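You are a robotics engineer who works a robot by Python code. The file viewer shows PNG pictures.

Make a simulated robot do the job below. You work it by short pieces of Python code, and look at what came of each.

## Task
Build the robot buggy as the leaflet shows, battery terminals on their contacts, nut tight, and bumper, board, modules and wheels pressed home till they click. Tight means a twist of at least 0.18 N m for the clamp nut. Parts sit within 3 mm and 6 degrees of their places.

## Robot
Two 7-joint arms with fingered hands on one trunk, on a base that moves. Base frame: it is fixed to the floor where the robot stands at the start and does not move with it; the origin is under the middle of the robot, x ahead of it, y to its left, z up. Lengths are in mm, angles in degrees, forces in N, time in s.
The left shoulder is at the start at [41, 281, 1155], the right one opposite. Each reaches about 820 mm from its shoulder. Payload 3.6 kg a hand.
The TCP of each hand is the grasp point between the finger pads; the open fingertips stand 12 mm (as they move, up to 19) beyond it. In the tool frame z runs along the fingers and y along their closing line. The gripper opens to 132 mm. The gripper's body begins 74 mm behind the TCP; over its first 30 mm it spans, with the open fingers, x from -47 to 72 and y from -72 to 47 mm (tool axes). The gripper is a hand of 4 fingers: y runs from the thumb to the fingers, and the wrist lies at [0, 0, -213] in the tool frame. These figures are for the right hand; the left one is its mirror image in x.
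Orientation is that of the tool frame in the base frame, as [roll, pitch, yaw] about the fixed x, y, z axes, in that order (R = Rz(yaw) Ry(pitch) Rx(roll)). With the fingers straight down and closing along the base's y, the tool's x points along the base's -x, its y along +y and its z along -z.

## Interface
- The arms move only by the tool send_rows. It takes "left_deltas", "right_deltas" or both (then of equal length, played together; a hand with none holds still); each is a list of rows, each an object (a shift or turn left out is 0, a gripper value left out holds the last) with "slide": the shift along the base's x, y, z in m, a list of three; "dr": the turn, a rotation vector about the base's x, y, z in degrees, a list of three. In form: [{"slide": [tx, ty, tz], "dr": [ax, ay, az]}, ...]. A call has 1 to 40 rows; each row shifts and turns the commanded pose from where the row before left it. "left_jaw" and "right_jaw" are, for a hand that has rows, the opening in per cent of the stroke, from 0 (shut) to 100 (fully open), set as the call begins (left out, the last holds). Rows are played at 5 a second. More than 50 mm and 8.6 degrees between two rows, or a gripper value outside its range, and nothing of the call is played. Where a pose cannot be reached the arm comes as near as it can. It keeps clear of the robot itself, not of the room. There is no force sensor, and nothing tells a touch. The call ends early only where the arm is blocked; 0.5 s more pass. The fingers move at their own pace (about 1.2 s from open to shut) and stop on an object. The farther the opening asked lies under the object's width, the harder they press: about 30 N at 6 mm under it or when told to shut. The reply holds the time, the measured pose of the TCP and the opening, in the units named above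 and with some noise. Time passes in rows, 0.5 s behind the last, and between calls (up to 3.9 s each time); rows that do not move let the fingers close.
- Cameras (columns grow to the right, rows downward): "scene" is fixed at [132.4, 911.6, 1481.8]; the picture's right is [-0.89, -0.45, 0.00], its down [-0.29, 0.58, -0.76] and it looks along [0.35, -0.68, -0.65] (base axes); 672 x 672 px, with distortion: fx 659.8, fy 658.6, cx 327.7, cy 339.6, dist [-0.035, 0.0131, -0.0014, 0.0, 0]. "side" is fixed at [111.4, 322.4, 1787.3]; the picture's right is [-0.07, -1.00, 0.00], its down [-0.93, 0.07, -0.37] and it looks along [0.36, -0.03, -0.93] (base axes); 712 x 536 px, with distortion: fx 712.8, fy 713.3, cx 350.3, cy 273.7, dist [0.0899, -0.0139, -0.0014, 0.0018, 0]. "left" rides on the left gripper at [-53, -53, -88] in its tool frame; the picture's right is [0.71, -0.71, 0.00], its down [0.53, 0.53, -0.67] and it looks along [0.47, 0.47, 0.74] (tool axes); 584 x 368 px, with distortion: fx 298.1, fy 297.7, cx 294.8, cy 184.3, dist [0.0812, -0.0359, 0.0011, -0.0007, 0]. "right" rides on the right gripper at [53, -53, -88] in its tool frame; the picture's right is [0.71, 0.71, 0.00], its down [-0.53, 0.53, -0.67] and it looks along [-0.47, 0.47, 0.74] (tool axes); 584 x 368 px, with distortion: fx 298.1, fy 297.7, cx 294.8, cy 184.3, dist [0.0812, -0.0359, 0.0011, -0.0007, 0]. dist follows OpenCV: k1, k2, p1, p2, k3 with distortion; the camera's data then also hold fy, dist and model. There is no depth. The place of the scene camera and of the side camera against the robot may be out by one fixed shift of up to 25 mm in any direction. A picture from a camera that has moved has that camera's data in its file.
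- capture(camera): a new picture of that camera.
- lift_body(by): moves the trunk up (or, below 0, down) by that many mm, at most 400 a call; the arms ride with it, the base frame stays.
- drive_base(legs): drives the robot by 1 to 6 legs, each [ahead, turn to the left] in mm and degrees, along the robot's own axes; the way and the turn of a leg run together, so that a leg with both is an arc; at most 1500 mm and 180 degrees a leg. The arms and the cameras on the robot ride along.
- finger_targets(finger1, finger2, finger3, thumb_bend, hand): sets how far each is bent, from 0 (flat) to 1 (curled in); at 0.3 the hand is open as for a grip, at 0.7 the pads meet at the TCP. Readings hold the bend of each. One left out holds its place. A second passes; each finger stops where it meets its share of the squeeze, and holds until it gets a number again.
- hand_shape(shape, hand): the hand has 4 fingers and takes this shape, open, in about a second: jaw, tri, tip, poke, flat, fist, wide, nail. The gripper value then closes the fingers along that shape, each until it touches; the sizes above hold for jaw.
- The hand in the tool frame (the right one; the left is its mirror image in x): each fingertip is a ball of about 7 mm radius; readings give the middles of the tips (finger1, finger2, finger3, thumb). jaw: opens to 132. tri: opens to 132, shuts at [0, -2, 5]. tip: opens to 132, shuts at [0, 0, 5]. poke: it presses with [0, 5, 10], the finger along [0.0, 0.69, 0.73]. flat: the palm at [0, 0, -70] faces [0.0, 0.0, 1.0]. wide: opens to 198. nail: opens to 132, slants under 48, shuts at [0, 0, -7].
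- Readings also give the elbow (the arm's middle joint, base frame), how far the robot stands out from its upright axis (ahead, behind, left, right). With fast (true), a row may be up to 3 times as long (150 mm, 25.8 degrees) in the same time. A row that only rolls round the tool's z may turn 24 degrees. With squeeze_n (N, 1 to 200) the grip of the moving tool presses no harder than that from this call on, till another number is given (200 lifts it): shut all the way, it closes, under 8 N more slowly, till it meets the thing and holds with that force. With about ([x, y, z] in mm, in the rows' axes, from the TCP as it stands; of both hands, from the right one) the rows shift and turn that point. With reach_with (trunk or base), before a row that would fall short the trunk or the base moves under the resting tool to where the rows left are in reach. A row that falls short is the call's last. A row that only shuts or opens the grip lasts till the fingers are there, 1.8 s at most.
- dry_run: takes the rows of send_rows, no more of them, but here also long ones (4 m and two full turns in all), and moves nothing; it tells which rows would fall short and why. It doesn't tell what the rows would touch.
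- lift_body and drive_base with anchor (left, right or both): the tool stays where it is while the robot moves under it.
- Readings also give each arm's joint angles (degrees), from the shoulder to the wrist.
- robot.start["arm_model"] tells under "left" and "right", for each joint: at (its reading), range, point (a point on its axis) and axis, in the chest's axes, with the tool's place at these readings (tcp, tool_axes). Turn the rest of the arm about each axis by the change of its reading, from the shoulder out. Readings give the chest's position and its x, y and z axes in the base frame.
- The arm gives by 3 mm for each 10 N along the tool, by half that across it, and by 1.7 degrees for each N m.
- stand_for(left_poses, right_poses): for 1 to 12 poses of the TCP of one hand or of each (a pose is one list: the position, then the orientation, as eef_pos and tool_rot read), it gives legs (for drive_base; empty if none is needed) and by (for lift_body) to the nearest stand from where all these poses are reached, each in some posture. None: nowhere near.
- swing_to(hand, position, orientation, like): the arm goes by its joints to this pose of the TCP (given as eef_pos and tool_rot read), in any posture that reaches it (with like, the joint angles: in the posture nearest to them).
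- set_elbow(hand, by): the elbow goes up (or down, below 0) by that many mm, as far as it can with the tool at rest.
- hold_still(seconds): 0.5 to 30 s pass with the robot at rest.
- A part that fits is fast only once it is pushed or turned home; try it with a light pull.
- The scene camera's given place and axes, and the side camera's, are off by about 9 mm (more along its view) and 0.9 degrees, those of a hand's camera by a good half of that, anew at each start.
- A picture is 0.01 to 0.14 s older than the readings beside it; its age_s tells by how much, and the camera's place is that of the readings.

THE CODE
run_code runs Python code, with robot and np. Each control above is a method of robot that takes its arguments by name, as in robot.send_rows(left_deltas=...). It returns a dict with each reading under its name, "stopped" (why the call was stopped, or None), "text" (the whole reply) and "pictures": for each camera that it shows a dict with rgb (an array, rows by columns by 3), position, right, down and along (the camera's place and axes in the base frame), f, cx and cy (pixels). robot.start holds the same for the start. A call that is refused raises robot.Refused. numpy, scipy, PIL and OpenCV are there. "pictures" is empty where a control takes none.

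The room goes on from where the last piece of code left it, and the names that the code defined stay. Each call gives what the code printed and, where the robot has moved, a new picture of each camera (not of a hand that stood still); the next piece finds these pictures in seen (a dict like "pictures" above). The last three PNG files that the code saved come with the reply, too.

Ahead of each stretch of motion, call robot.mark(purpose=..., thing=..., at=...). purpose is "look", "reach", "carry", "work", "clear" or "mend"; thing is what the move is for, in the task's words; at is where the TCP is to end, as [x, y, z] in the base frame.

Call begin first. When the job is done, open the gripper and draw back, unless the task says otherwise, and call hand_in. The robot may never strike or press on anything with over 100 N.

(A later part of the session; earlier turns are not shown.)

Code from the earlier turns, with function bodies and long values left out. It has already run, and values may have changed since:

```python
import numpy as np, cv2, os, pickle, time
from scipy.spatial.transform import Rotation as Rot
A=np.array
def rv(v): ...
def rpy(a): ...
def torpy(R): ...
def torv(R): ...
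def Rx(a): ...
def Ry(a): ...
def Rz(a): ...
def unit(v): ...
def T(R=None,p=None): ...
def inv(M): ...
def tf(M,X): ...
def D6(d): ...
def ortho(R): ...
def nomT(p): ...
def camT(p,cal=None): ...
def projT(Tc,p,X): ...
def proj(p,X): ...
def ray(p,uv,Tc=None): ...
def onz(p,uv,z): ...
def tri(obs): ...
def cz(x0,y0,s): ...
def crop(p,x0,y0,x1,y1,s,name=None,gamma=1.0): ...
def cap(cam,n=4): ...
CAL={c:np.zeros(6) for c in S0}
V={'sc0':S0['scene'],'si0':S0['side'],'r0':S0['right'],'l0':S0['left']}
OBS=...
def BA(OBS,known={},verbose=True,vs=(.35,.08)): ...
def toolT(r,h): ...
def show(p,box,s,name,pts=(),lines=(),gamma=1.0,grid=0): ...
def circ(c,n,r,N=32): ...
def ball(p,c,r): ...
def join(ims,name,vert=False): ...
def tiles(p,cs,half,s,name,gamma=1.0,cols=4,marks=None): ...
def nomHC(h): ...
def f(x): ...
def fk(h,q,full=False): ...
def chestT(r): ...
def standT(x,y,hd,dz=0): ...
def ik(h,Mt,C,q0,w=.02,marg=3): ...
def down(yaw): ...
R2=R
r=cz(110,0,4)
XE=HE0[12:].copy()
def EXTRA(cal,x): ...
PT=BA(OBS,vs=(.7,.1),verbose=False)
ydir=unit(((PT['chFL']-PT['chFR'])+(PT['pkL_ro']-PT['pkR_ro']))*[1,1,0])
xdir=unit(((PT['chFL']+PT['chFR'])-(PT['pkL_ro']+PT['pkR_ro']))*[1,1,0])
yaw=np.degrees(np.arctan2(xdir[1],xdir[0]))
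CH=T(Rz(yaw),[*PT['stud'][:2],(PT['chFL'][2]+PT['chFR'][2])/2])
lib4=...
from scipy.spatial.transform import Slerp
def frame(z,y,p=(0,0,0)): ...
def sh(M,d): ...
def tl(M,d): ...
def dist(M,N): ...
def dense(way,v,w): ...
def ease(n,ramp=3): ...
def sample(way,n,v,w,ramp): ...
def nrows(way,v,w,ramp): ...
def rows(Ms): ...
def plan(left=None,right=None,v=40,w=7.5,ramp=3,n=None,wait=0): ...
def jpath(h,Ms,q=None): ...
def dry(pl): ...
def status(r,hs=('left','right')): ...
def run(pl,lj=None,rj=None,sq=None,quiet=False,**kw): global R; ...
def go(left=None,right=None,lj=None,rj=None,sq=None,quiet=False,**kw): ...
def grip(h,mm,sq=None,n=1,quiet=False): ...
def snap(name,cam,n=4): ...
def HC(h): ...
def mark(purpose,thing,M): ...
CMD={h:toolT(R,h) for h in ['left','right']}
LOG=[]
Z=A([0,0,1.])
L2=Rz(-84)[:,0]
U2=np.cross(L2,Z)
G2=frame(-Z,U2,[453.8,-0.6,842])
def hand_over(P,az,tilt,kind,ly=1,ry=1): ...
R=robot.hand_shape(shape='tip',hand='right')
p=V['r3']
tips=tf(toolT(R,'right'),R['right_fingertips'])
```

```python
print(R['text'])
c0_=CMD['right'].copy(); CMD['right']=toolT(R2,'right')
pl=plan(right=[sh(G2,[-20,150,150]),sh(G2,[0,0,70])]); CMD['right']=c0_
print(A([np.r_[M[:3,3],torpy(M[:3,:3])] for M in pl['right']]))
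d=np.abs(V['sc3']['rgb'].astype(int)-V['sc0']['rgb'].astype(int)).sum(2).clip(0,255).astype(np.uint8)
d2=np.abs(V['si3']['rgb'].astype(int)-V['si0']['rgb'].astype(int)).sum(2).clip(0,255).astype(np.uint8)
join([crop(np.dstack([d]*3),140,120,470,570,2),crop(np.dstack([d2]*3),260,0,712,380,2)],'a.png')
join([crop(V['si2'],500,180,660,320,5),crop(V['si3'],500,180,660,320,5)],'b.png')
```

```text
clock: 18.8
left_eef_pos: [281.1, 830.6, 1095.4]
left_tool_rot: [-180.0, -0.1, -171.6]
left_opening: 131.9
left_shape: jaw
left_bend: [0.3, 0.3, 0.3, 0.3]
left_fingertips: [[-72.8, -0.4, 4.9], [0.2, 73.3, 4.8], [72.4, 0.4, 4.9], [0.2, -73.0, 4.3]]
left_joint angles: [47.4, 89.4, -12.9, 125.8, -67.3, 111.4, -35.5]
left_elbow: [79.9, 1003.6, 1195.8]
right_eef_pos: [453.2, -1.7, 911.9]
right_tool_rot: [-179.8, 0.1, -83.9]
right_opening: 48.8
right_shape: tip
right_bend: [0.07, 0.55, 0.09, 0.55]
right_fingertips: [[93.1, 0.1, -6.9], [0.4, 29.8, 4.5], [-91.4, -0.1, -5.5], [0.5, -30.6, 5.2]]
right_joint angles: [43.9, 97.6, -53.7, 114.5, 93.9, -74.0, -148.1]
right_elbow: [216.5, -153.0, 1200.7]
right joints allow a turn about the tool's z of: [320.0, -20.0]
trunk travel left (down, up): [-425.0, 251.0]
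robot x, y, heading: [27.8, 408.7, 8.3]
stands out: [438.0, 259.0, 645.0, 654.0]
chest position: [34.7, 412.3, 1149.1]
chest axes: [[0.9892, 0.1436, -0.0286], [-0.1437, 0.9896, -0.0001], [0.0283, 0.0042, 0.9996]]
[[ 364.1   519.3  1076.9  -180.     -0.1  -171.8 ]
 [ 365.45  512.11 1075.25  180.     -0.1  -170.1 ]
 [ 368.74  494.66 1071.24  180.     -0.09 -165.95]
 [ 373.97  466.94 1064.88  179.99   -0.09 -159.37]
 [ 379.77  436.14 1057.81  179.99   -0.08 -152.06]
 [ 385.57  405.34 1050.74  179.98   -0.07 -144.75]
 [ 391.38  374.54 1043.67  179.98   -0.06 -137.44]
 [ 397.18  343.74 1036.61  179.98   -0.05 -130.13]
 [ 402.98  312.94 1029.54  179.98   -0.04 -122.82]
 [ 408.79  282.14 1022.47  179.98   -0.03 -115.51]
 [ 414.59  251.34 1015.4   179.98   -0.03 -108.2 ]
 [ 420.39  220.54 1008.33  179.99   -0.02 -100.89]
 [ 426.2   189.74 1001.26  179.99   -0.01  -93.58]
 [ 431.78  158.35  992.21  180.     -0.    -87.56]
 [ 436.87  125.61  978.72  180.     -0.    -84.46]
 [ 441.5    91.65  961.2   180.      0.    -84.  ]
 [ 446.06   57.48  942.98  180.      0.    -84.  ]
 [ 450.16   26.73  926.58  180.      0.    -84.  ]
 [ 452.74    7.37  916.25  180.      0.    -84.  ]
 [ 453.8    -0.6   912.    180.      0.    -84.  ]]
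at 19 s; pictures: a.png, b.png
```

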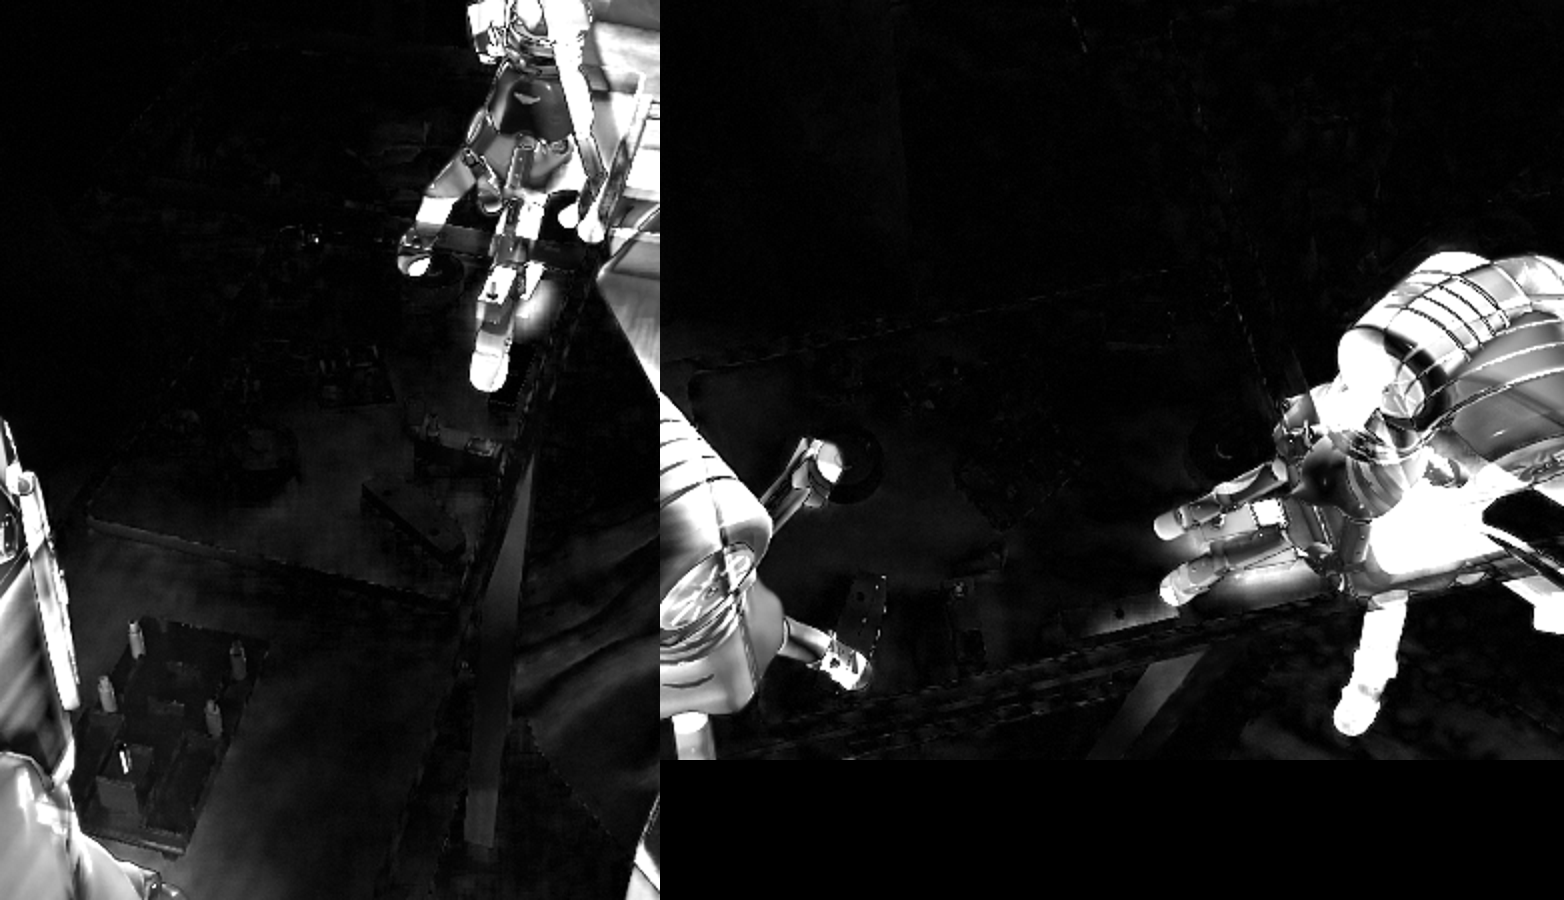

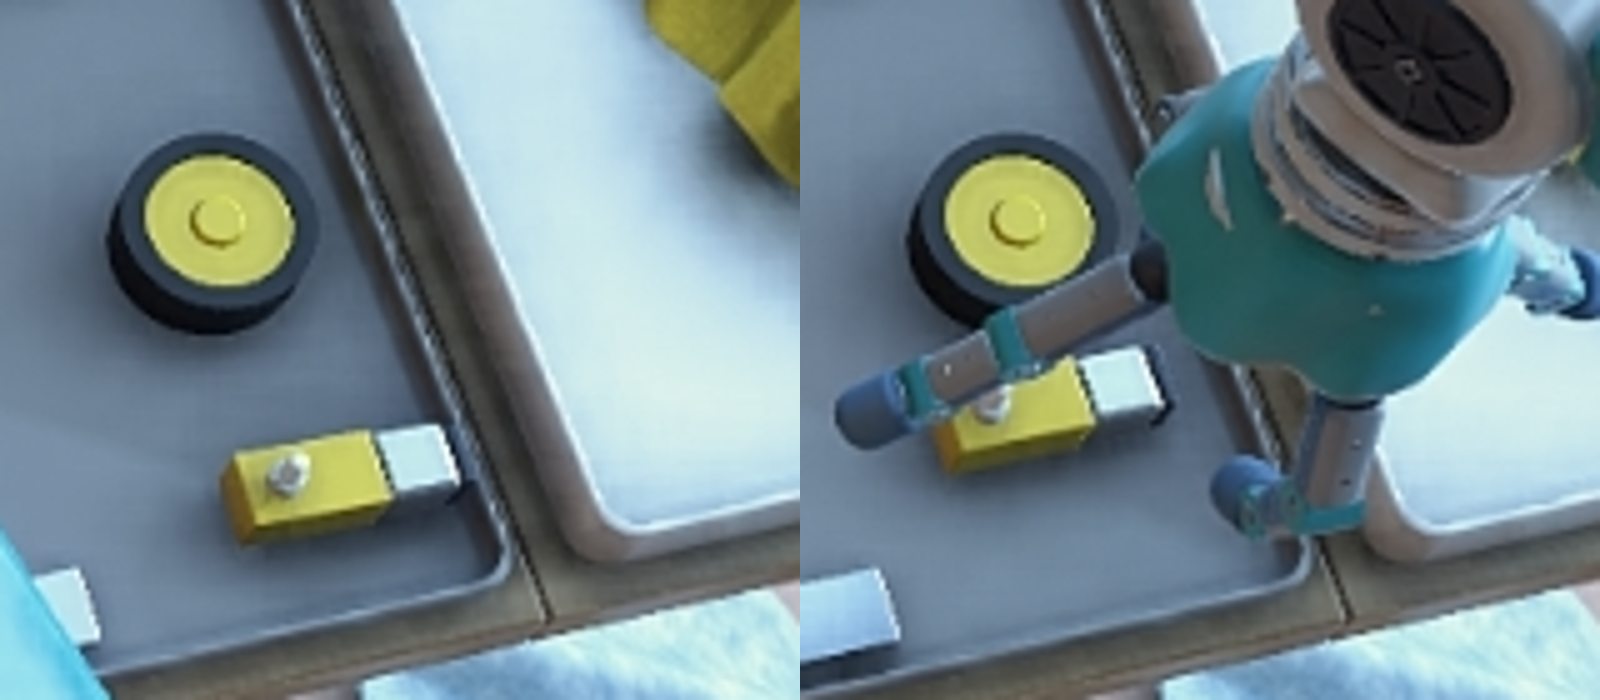

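```python
crop(V['r3'],170,0,300,120,10,'a.png',gamma=.8)
join([crop(V['r3'],0,60,90,190,6,gamma=.8),crop(V['r3'],170,145,275,240,7)],'b.png')
join([crop(V['sc3'],335,235,425,335,8,gamma=.8),crop(V['si3'],445,235,590,335,6,gamma=.8)],'c.png')
```

```text
at 19 s; pictures: a.png, b.png, c.png
```

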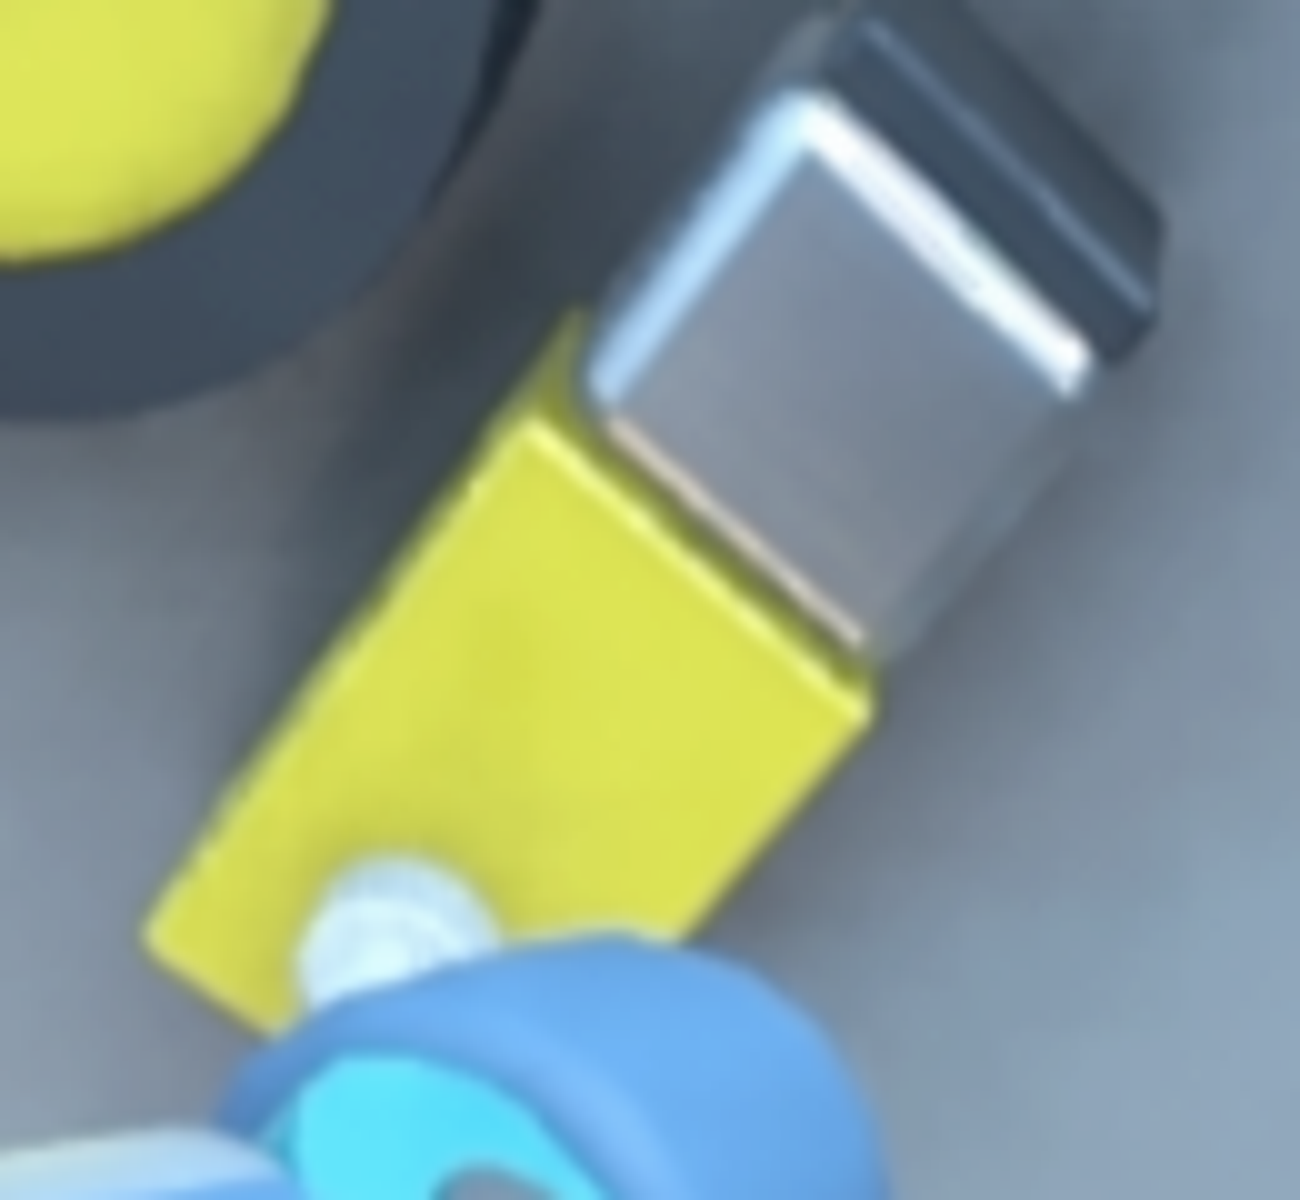

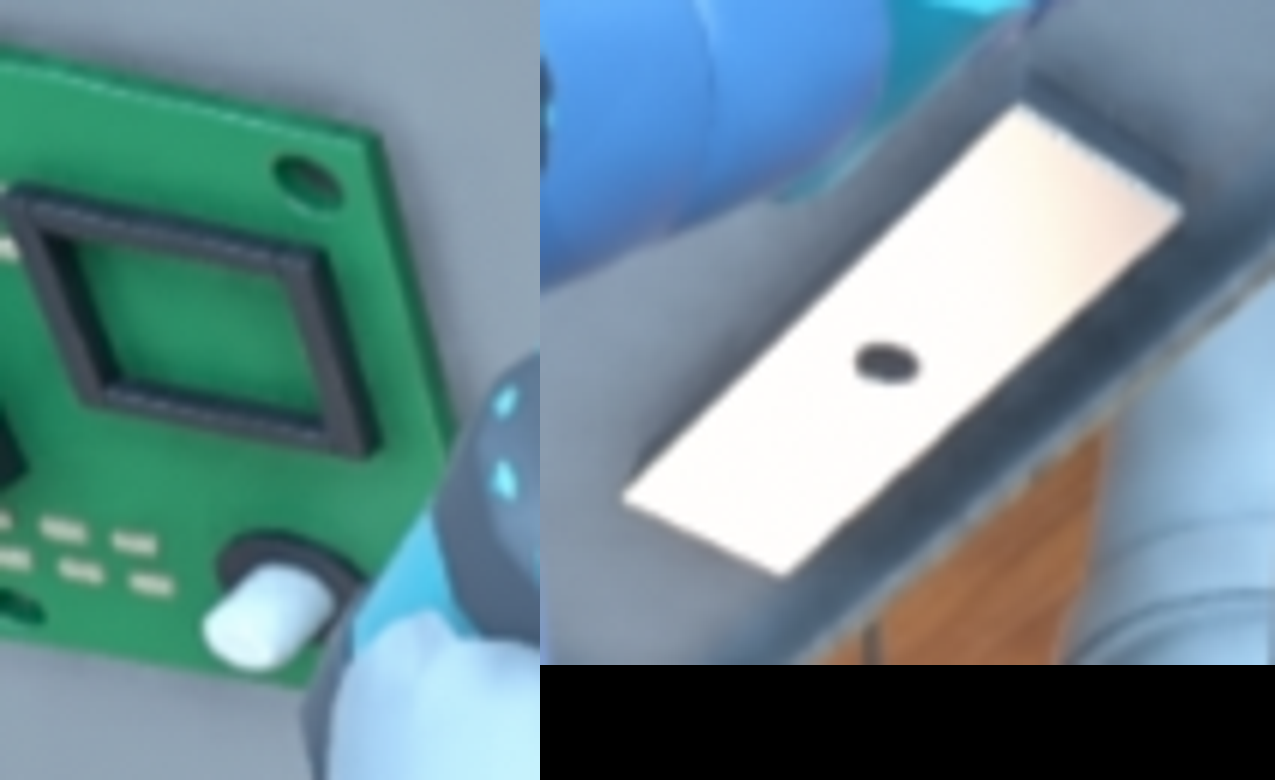

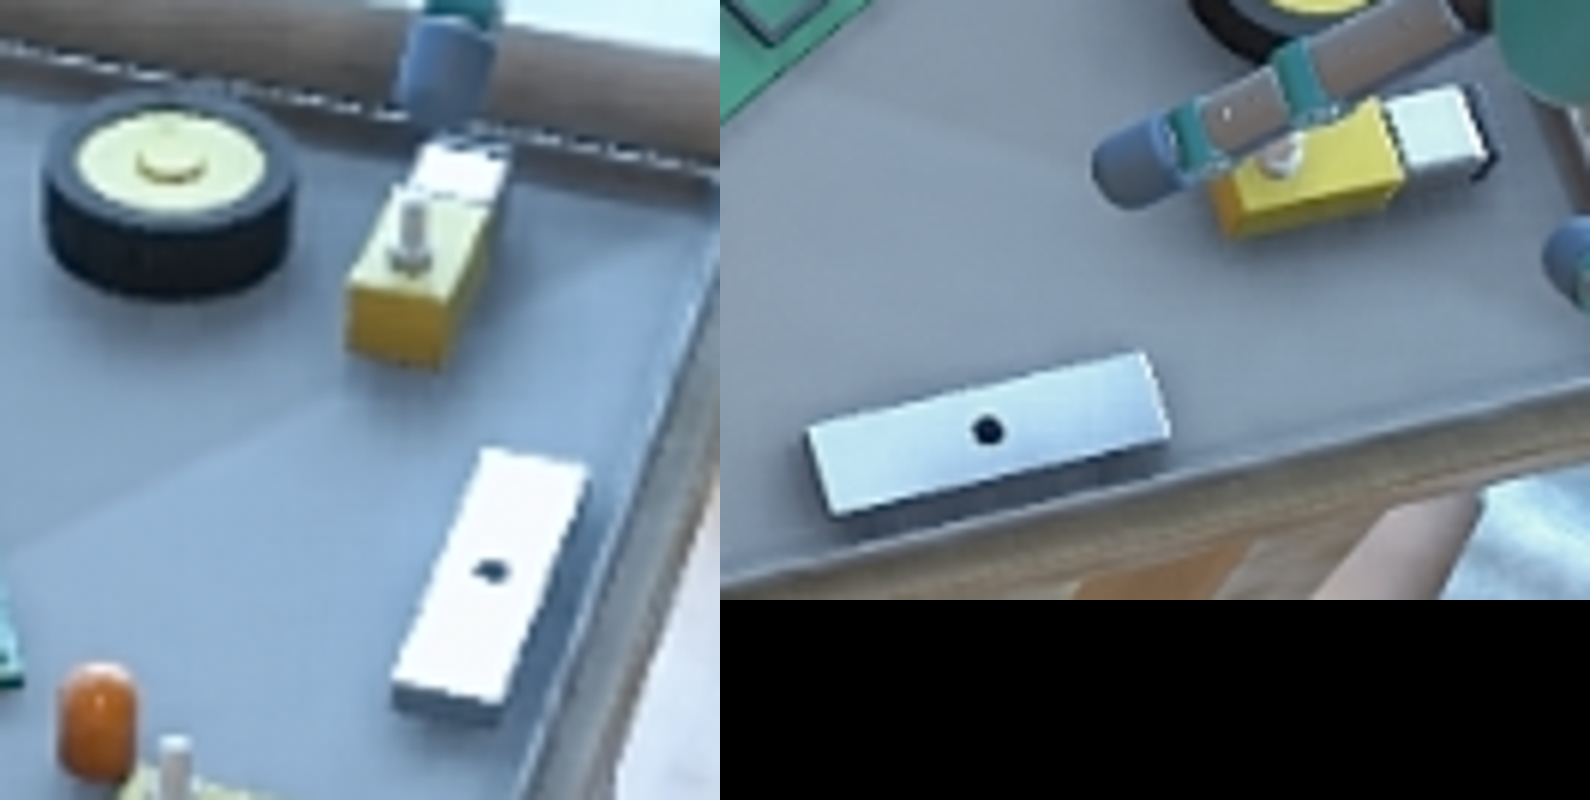

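```python
a=cz(170,0,10); b1=cz(0,60,6); b2=lambda X,Y:cz(170,145,7)(X-540,Y); c1=cz(335,235,8); c2=lambda X,Y:cz(445,235,6)(X-720,Y)
OBS['bar']['r3']=b2(886,363); OBS['bB']['r3']=b1(308,183)
OBS.update({
'barA':{'r3':b2(1020,103),'sc3':c1(482,449),'si3':c2(1143,350),'r0':r(562,313)},
'barB':{'r3':b2(1185,210),'sc3':c1(588,464),'si3':c2(1171,436),'r0':r(601,250)},
'barC':{'r3':b2(783,578),'sc3':c1(501,702),'si3':c2(833,517),'r0':r(831,414)},
'barD':{'r3':b2(622,497),'sc3':c1(391,681),'si3':c2(807,430),'r0':r(791,464)},
'n2a':{'r3':a(138,938),'sc3':c1(346,283)},
'n2b':{'sc3':c1(444,301),'si3':c2(1243,212)},
'n2c':{'r3':a(530,412),'si3':c2(1379,97)},
'n2d':{'r3':a(880,710),'si3':c2(1405,180),'sc3':c1(492,208)},
'n2e':{'r3':a(800,92),'si3':c2(1464,85),'sc3':c1(432,145)},
'n2f':{'r3':a(1090,355),'si3':c2(1488,150),'sc3':c1(510,155)},
})
PT=BA(OBS,vs=(.7,.1),verbose=False); print(CAL,XE)
for k in ['bar','barA','barB','barC','barD','bB','n2a','n2b','n2c','n2d','n2e','n2f','w2','chFR']: print(k,PT[k],[np.linalg.norm(proj(V[v],PT[k])[0]-uv).round(1) for v,uv in OBS[k].items()])
p=V['r3']; z=PT['n2d'][2]
print(onz(p,[a(138,938),a(530,412),a(880,710),a(680,942),a(400,950)],z))
print('cap',onz(p,[a(868,22),a(1152,305)],z-1.5),'bottom',tri([(p,a(580,305)),(V['si3'],c2(1355,125))]), onz(V['sc3'],[c1(346,350),c1(440,370)],z-19))
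print('wheel',onz(p,[a(60,420),a(300,330),a(450,160),a(490,10)],PT['w2'][2]-1.5))
```

```text
{'scene': array([-9.24, -0.61, -2.37, -0.84,  0.09, -0.62]), 'side': array([ 8.27, -5.29, 19.02, -0.54, -0.98, -0.02]), 'right': array([-3.2 ,  3.41, 10.01, -0.19,  0.49,  0.22]), 'left': array([ 5.55,  1.05, -1.21,  0.24, -0.19,  0.35])} [ 61.83 -21.38   5.94  52.51 -45.49   6.43]
bar [421.38 114.99 824.45] [np.float64(0.7), np.float64(0.9), np.float64(0.1), np.float64(0.9)]
barA [437.7   76.83 824.26] [np.float64(3.3), np.float64(1.9), np.float64(1.2), np.float64(0.2)]
barB [416.65  73.12 824.84] [np.float64(2.2), np.float64(1.2), np.float64(1.2), np.float64(0.0)]
barC [404.27 153.85 824.44] [np.float64(0.3), np.float64(0.1), np.float64(0.4), np.float64(0.2)]
barD [425.68 157.49 823.69] [np.float64(0.4), np.float64(0.5), np.float64(0.6), np.float64(1.1)]
bB [541.97 128.26 817.57] [np.float64(0.6), np.float64(0.8), np.float64(0.4), np.float64(0.5)]
n2a [491.09  56.01 835.64] [np.float64(0.2), np.float64(4.8)]
n2b [464.8   53.15 838.43] [np.float64(2.2), np.float64(1.2)]
n2c [494.86  17.41 836.55] [np.float64(0.2), np.float64(1.0)]
n2d [473.45  14.83 835.67] [np.float64(0.5), np.float64(0.7), np.float64(4.1)]
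n2e [495.56  -2.52 835.62] [np.float64(0.3), np.float64(0.6), np.float64(4.2)]
n2f [478.93  -5.34 835.96] [np.float64(0.3), np.float64(0.4), np.float64(4.7)]
w2 [538.37  23.85 833.32] [np.float64(0.5), np.float64(0.2), np.float64(0.2)]
chFR [448.93 453.17 828.32] [np.float64(0.3), np.float64(0.7), np.float64(0.5), np.float64(0.7)]
[[491.19  56.03 835.67]
 [494.88  17.83 835.67]
 [473.65  15.   835.67]
 [471.82  32.86 835.67]
 [481.49  45.32 835.67]]
cap [[495.45  -6.47 834.17]
 [478.42  -8.62 834.17]] bottom (array([495.29,  18.34, 817.88]), array([ 0.31,  0.03, -0.53, -0.68])) [[483.47  50.18 816.67]
 [462.64  47.38 816.67]]
wheel [[509.51  37.99 831.82]
 [504.33  25.18 831.82]
 [504.25  13.52 831.82]
 [506.91   7.22 831.82]]
at 19 s; pictures: none, as the robot has not moved
```

```python
for k in ['n2a','n2b','n2d','n2e','n2f','barA','barB','bar']: print(k,{v:(proj(V[v],PT[k])[0]-uv).round(1) for v,uv in OBS[k].items()})
src=open('/workdir/lib.py').read()
src=src.replace("M=NT[v]@D6(cal[V[v]['cam']])","M=NT[v]@D6(cal[V[v]['cam']])\n            if v in ('r0','l0','r1'): M=T(Rz(x[-1]),[x[-3],x[-2],0])@M")
open('/workdir/lib.py','w').write(src); exec(src)
XE=np.r_[XE[:6],0,0,0]
_E=EXTRA
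def EXTRA(cal,x): return np.r_[_E(cal,x),x[6:9]/[15,15,1.0]]
PT=BA(OBS,vs=(.7,.1),verbose=True); print(XE)
```

```text
n2a {'r3': array([0.2, 0.1]), 'sc3': array([-4.8, -0.1])}
n2b {'sc3': array([-2.1, -0.4]), 'si3': array([0.1, 1.2])}
n2d {'r3': array([0.5, 0.1]), 'si3': array([-0.5, -0.4]), 'sc3': array([-4.1, -0.1])}
n2e {'r3': array([0.3, 0. ]), 'si3': array([-0.6, -0. ]), 'sc3': array([-4.2, -0.4])}
n2f {'r3': array([0.3, 0.1]), 'si3': array([-0.4, -0.1]), 'sc3': array([-4.7, -0.1])}
barA {'r3': array([-3.3, -0.2]), 'sc3': array([ 1.8, -0.2]), 'si3': array([0.5, 1.1]), 'r0': array([ 0.1, -0.1])}
barB {'r3': array([-2.2, -0.1]), 'sc3': array([ 1.2, -0. ]), 'si3': array([0.9, 0.8]), 'r0': array([-0., -0.])}
bar {'si0': array([0.4, 0.6]), 'sc0': array([ 0.9, -0.1]), 'r0': array([ 0.1, -0. ]), 'r3': array([-0.9, -0.2])}
scene [-7.17 -0.67  2.15 -0.68 -0.16 -0.76] +- [3.78 4.62 3.92 0.24 0.21 0.25]
side [ 7.86 -7.14 22.54 -0.47 -0.96 -0.32] +- [5.64 5.53 3.57 0.32 0.3  0.17]
right [-3.2   2.4   7.96 -0.27  0.42  0.06] +- [0.36 1.93 2.47 0.16 0.19 0.15]
left [ 4.92 -0.06 -3.59  0.11  0.28  0.58] +- [0.44 1.96 2.6  0.24 0.24 0.19]
nut [624.81 292.91 828.73] sd [1.15 1.31 3.39] err [0.1 0.1 0.1]
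w1 [551.17 296.38 837.17] sd [1.08 1.37 3.26] err [0.8 0.7 0.3]
w2 [541.44  25.57 837.1 ] sd [1.22 1.41 3.36] err [0.4 0.2 0.2]
bA [582.03 156.57 821.17] sd [1.11 1.31 3.32] err [0.2 0.1 0.1]
bB [544.73 129.21 820.88] sd [0.99 1.38 3.18] err [0.5 0.8 0.4 0.5]
bC [504.39 182.83 822.17] sd [1.03 1.37 3.2 ] err [0.1 0.  0.1]
bD [541.6  210.48 821.89] sd [1.05 1.34 3.25] err [0.2 0.2 0.3]
bump1 [448.29 294.12 832.07] sd [1.02 1.45 3.13] err [0.1 0.1 0.2]
bump2 [400.96 314.71 832.93] sd [1.08 1.57 3.1 ] err [0.1 0.1]
bar [424.95 115.43 827.6 ] sd [1.08 1.49 3.09] err [0.5 0.8 0.1 0.9]
m1s [444.42 225.4  853.75] sd [1.03 1.45 3.1 ] err [1.2 0.6 0.2]
can1 [611.35 241.45 833.65] sd [1.11 1.29 3.35] err [0.2 0.  0.2]
can2 [623.71 218.38 833.66] sd [1.13 1.29 3.37] err [0.1 0.1 0.2]
stud [465.76 585.12 870.04] sd [1.32 1.72 3.3 ] err [0.5 0.4 0.3 0.2]
chFR [450.49 451.81 830.74] sd [1.18 1.53 3.26] err [0.2 0.8 0.7 0.8]
chFL [536.08 471.99 829.88] sd [1.24 1.53 3.35] err [0.  0.5 0.4 0.2]
sFL [519.91 499.61 860.69] sd [1.29 1.53 3.39] err [0.1 0.1 0.2]
sRL [509.93 544.   860.24] sd [1.33 1.62 3.39] err [0.1 0.2 0.2]
sFR [453.03 485.57 863.17] sd [1.2  1.49 3.35] err [0.1 0.1]
sRR [443.79 529.21 861.2 ] sd [1.25 1.59 3.34] err [0.2 0.5 0.6]
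pegL [517.16 475.27 840.44] sd [1.29 1.55 3.43] err [0.2 0.6 0.7]
pegR [466.4  464.29 842.35] sd [1.2  1.51 3.34] err [0.  0.1 0.1]
pkL_ro [502.5  622.59 839.88] sd [1.48 1.85 3.41] err [0.5 0.2 0.4]
pkL_ri [477.65 617.43 840.05] sd [1.44 1.84 3.39] err [0.2 0.8 0.3]
pkL_fo [517.06 554.89 839.37] sd [1.4  1.67 3.44] err [0. 0.]
pkL_fi [492.81 549.62 840.81] sd [1.29 1.64 3.38] err [0.1 0.1 0.1]
pkR_ro [415.37 602.72 841.1 ] sd [1.41 1.81 3.33] err [0. 0.]
pkR_ri [440.84 608.36 841.32] sd [1.43 1.82 3.36] err [0.2 0.3]
pkR_fo [432.04 535.08 840.44] sd [1.29 1.62 3.34] err [0.1 0.1]
pkR_fi [456.25 541.04 841.01] sd [1.31 1.63 3.37] err [0.1 0.1]
ped_rl [474.08 601.23 856.16] sd [1.41 1.78 3.38] err [0.3 0.3]
ped_rr [449.91 595.89 856.41] sd [1.39 1.77 3.36] err [0.4 0.5]
ped_fl [480.38 574.02 855.15] sd [1.36 1.7  3.37] err [0. 0.]
ped_fr [456.69 569.08 856.19] sd [1.36 1.69 3.37] err [0.5 0.5]
m2s [462.02  21.21 844.64] sd [1.48 1.5  3.76] err [1.9 0.6]
m2a [470.94  32.25 833.81] sd [1.33 1.47 3.66] err [0.2 0.2]
m2b [447.5   30.2  834.58] sd [1.38 1.51 3.72] err [1.3 0.5]
m2c [474.53  -4.91 836.99] sd [1.47 1.53 3.93] err [0.2 0.1]
m2d [453.86  -8.29 834.85] sd [1.45 1.57 4.04] err [0.2 0.1]
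m2e [476.36 -25.64 833.03] sd [1.59 1.61 4.21] err [0. 0.]
m2f [457.74 -28.29 831.82] sd [1.63 1.66 4.41] err [0.6 0.3]
m1a [455.45 237.29 836.32] sd [1.   1.45 3.16] err [0.6 0.5 0.8]
m1c [415.62 232.95 839.08] sd [1.03 1.53 3.1 ] err [1.  0.4 0.4]
m1d [418.56 211.54 835.44] sd [1.04 1.52 3.17] err [0.5 1.  0.8]
barA [441.45  77.6  827.43] sd [1.12 1.48 3.1 ] err [3.6 1.7 1.  0.2]
barB [420.56  73.83 827.94] sd [1.13 1.51 3.09] err [2.5 1.1 1.  0.1]
barC [407.73 154.04 827.61] sd [1.07 1.51 3.1 ] err [0.5 0.1 0.5 0.2]
barD [428.96 157.82 826.89] sd [1.05 1.51 3.11] err [0.6 0.4 0.7 1. ]
n2a [494.26  56.72 838.82] sd [1.   1.41 3.17] err [0.2 4.6]
n2b [468.28  54.09 841.68] sd [1.93 1.63 3.48] err [2.1 1.2]
n2c [498.09  18.45 839.58] sd [1.03 1.38 3.27] err [0.2 0.7]
n2d [476.97  15.77 838.91] sd [1.08 1.38 3.19] err [0.4 0.5 3.9]
n2e [498.86  -1.4  839.07] sd [1.04 1.35 3.28] err [0.2 0.4 4. ]
n2f [482.45  -4.21 839.33] sd [1.08 1.37 3.24] err [0.3 0.2 4.5]
[ 63.71 -20.34   6.1   54.23 -45.13   6.66   7.04   2.17   0.31]
at 19 s; pictures: none, as the robot has not moved
```

```python
PT=BA(OBS,vs=(6,1.5),verbose=False); print(CAL,XE)
for v in ['r0','r2','r3','l0']:
    M=inv(nomT(V[v])@D6(CAL[V[v]['cam']]))@V[v]['Tfix']; print(v,M[:3,3],torv(M[:3,:3]),'world',V[v]['Tfix'][:3,3]-nomT(V[v])[:3,3])
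for k in ['n2a','n2b','n2c','n2d','n2e','n2f','barA','barB','barC','barD','bar','bB']: print(k,PT[k],{v:(proj(V[v],PT[k])[0]-uv).round(1).tolist() for v,uv in OBS[k].items()})
for k in ['r3','si3','sc3','sc0']: print(k,{a:b for a,b in V[k].items() if a in('position','f','fy','cx','cy','dist','age_s','along')})
join([crop(V['sc2'],335,235,425,335,8,gamma=.8),crop(V['sc3'],335,235,425,335,8,gamma=.8)],'a.png')
```

```text
{'scene': array([-11.5 ,  10.62,  -4.01,   0.15,  -0.09,  -0.36]), 'side': array([ 3.2 , -4.99, 12.71, -0.1 , -0.67, -0.18]), 'right': array([-2.54,  2.33,  7.32, -0.34, -0.02, -0.  ]), 'left': array([ 5.28, -0.45, -4.2 , -0.08,  0.06,  0.32])} [ 64.05 -20.56   6.26  54.6  -45.35   6.65   7.98   3.27   0.1 ]
r0 [-2.91  6.37  2.71] [-0.35  0.35 -0.39] world [13.15  5.48 -1.62]
r2 [-2.56  2.17  1.72] [-0.11  0.74 -0.86] world [ 9.71  4.46 -3.71]
r3 [7.2  3.63 1.71] [ 1.63 -4.65 -0.59] world [-11.06   2.94  -2.73]
l0 [-11.1   -3.33  -0.8 ] [ 0.32  0.44 -0.24] world [ 8.48 -0.29  1.13]
n2a [495.72  53.96 843.04] {'r3': [0.2, 0.1], 'sc3': [-3.6, -0.2]}
n2b [470.94  51.47 845.13] {'sc3': [-1.9, -0.4], 'si3': [0.1, 1.1]}
n2c [498.92  15.54 845.13] {'r3': [-0.0, -0.0], 'si3': [0.1, 0.1]}
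n2d [478.37  13.13 843.87] {'r3': [0.2, 0.0], 'si3': [-0.3, 0.0], 'sc3': [-3.1, -0.3]}
n2e [499.35  -4.03 844.97] {'r3': [0.1, -0.0], 'si3': [-0.1, 1.0], 'sc3': [-2.8, -0.7]}
n2f [483.43  -6.67 845.1 ] {'r3': [0.1, 0.0], 'si3': [-0.2, 0.4], 'sc3': [-3.6, -0.4]}
barA [444.5   75.19 830.08] {'r3': [-3.3, -0.2], 'sc3': [1.8, -0.2], 'si3': [0.3, 0.7], 'r0': [0.0, -0.3]}
barB [423.74  71.43 829.89] {'r3': [-1.7, 0.0], 'sc3': [0.9, 0.3], 'si3': [0.6, 0.3], 'r0': [-0.2, -0.3]}
barC [411.41 152.3  828.52] {'r3': [1.4, 0.2], 'sc3': [-0.2, 0.1], 'si3': [-0.5, -0.8], 'r0': [-0.1, 0.2]}
barD [432.61 156.14 828.41] {'r3': [1.3, 0.2], 'sc3': [0.2, 0.3], 'si3': [-0.8, -0.5], 'r0': [-0.8, 0.7]}
bar [428.42 113.39 829.26] {'si0': [0.1, 0.1], 'sc0': [0.6, 0.1], 'r0': [0.0, -0.1], 'r3': [-0.4, -0.1]}
bB [548.15 127.36 825.74] {'si0': [0.2, 0.1], 'sc0': [0.8, 0.2], 'r0': [0.3, 0.3], 'r3': [-0.1, -0.2]}
r3 {'position': array([511.8, -49.1, 999. ]), 'along': array([-0.52,  0.42, -0.74]), 'f': 298.1, 'cx': 294.8, 'cy': 184.3, 'fy': 297.7, 'dist': array([ 0.08, -0.04,  0.  , -0.  ,  0.  ]), 'age_s': 0.044}
si3 {'position': array([ 111.4,  322.4, 1787.3]), 'along': array([ 0.36, -0.03, -0.93]), 'f': 712.8, 'cx': 350.3, 'cy': 273.7, 'fy': 713.3, 'dist': array([ 0.09, -0.01, -0.  ,  0.  ,  0.  ]), 'age_s': 0.073}
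sc3 {'position': array([ 132.4,  911.6, 1481.8]), 'along': array([ 0.35, -0.68, -0.65]), 'f': 659.8, 'cx': 327.7, 'cy': 339.6, 'fy': 658.6, 'dist': array([-0.04,  0.01, -0.  ,  0.  ,  0.  ]), 'age_s': 0.098}
sc0 {'position': array([ 132.4,  911.6, 1481.8]), 'along': array([ 0.35, -0.68, -0.65]), 'f': 659.8, 'cx': 327.7, 'cy': 339.6, 'fy': 658.6, 'dist': array([-0.04,  0.01, -0.  ,  0.  ,  0.  ]), 'age_s': 0.093}
at 19 s; pictures: a.png
```

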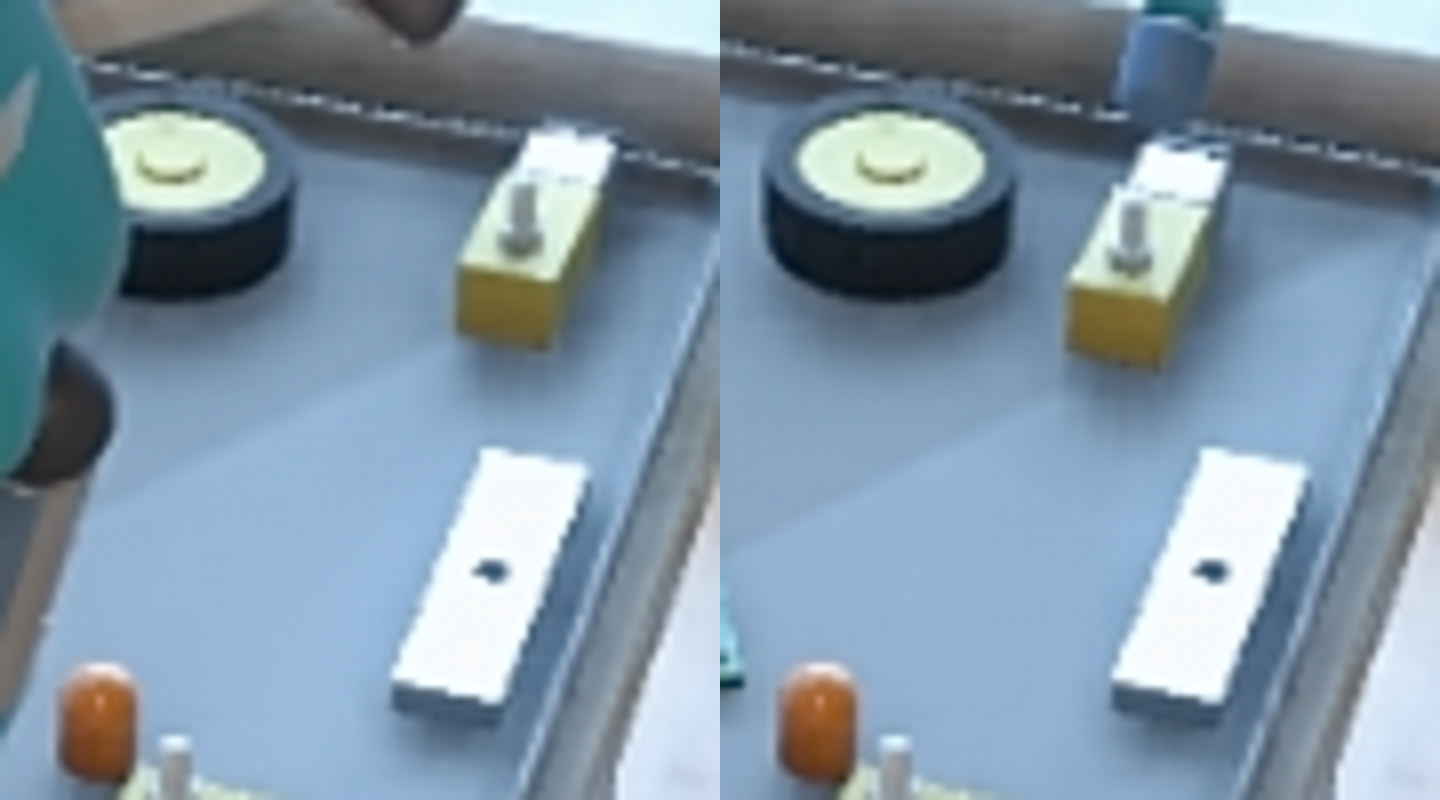

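```python
n=[cap(c,2) for c in ['scene','side','right']]
for q,k in zip(n,['sc3','si3','r3']): print(k,q['age_s'],q['position'],np.abs(q['rgb'].astype(int)-V[k]['rgb']).mean(), np.abs(q['rgb'].astype(int)-V[k]['rgb']).max())
print(open('now.json').read()[:600])
X,e=tri([(V['sc3'],c1(444,301)),(V['si3'],c2(1243,212))]); print(X,e)
join([crop(n[0],335,235,425,335,8,gamma=.8),crop(n[1],510,235,590,335,8,gamma=.8)],'a.png')
```

```text
sc3 0.098 [ 132.4  911.6 1481.8] 0.51636683319161 3
si3 0.073 [ 111.4  322.4 1787.3] 0.5224911258315166 4
r3 0.044 [511.8 -49.1 999. ] 6.529269344351797 14
{"scene": "pics/110_scene", "right": "pics/110_right", "left": "pics/110_left", "side": "pics/110_side"}
[470.18  51.64 846.21] [-1.47 -0.74  0.26  1.33]
at 19 s; pictures: a.png
```

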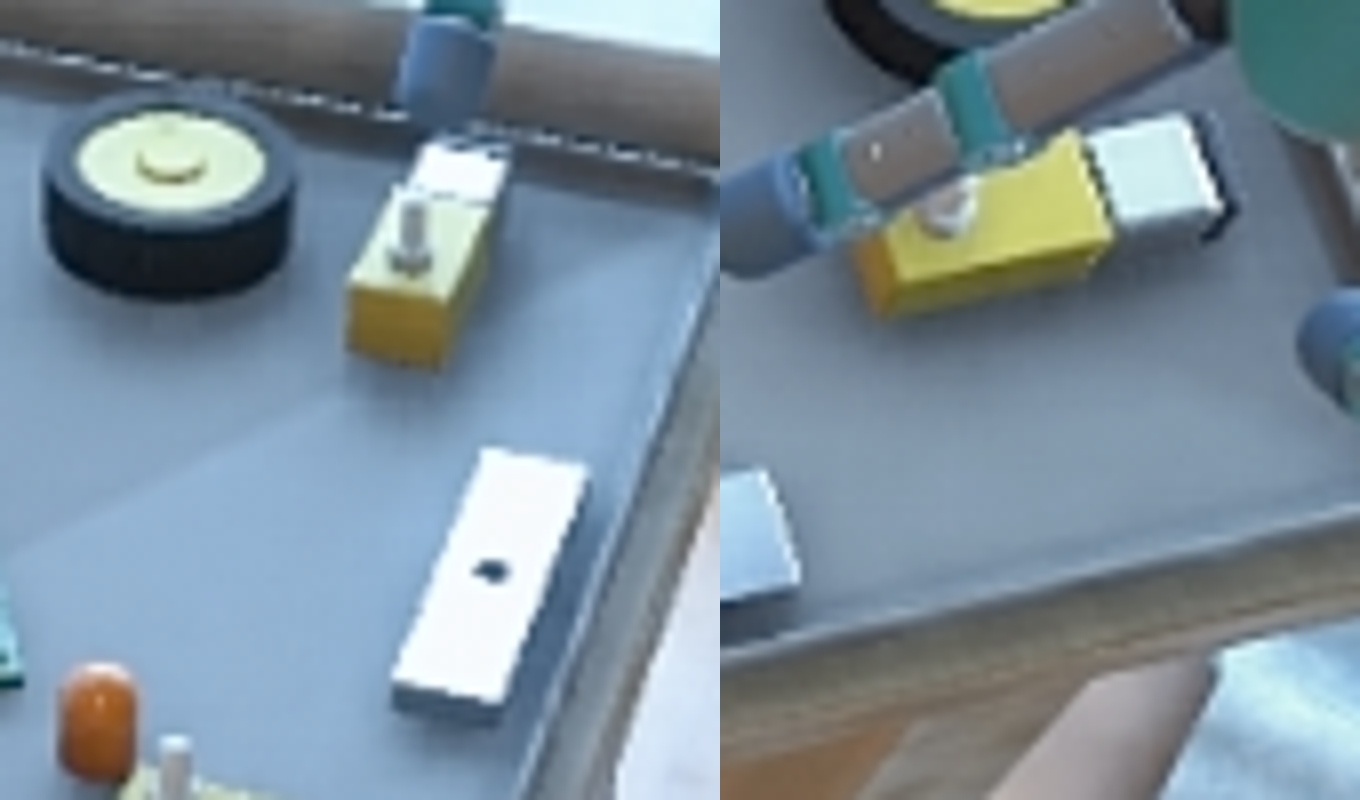

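```python
R=robot.hold_still(seconds=0.8); status(R,('right',))
snap('r4','right');snap('si4','side');snap('sc4','scene')
join([crop(V['sc4'],335,235,425,335,8,gamma=.8),crop(V['si4'],445,235,590,335,6,gamma=.8)],'a.png')
crop(V['r4'],0,0,400,260,4,'b.png')
```

```text
right pos [453.1  -1.4 911.9] err [-0.7 -0.8 -0.1] [ 0.11 -0.09  0.1 ] open 48.8 tip q [  44.   98.  -54.  114.   94.  -74. -148.]
   tips [[93.1, 0.1, -6.9], [0.4, 29.8, 4.5], [-91.4, -0.1, -5.5], [0.5, -30.6, 5.2]] bend [0.07, 0.55, 0.09, 0.55]
t 19.7 stopped None chest z 1149.1
at 20 s; pictures: scene, side, a.png, b.png
```

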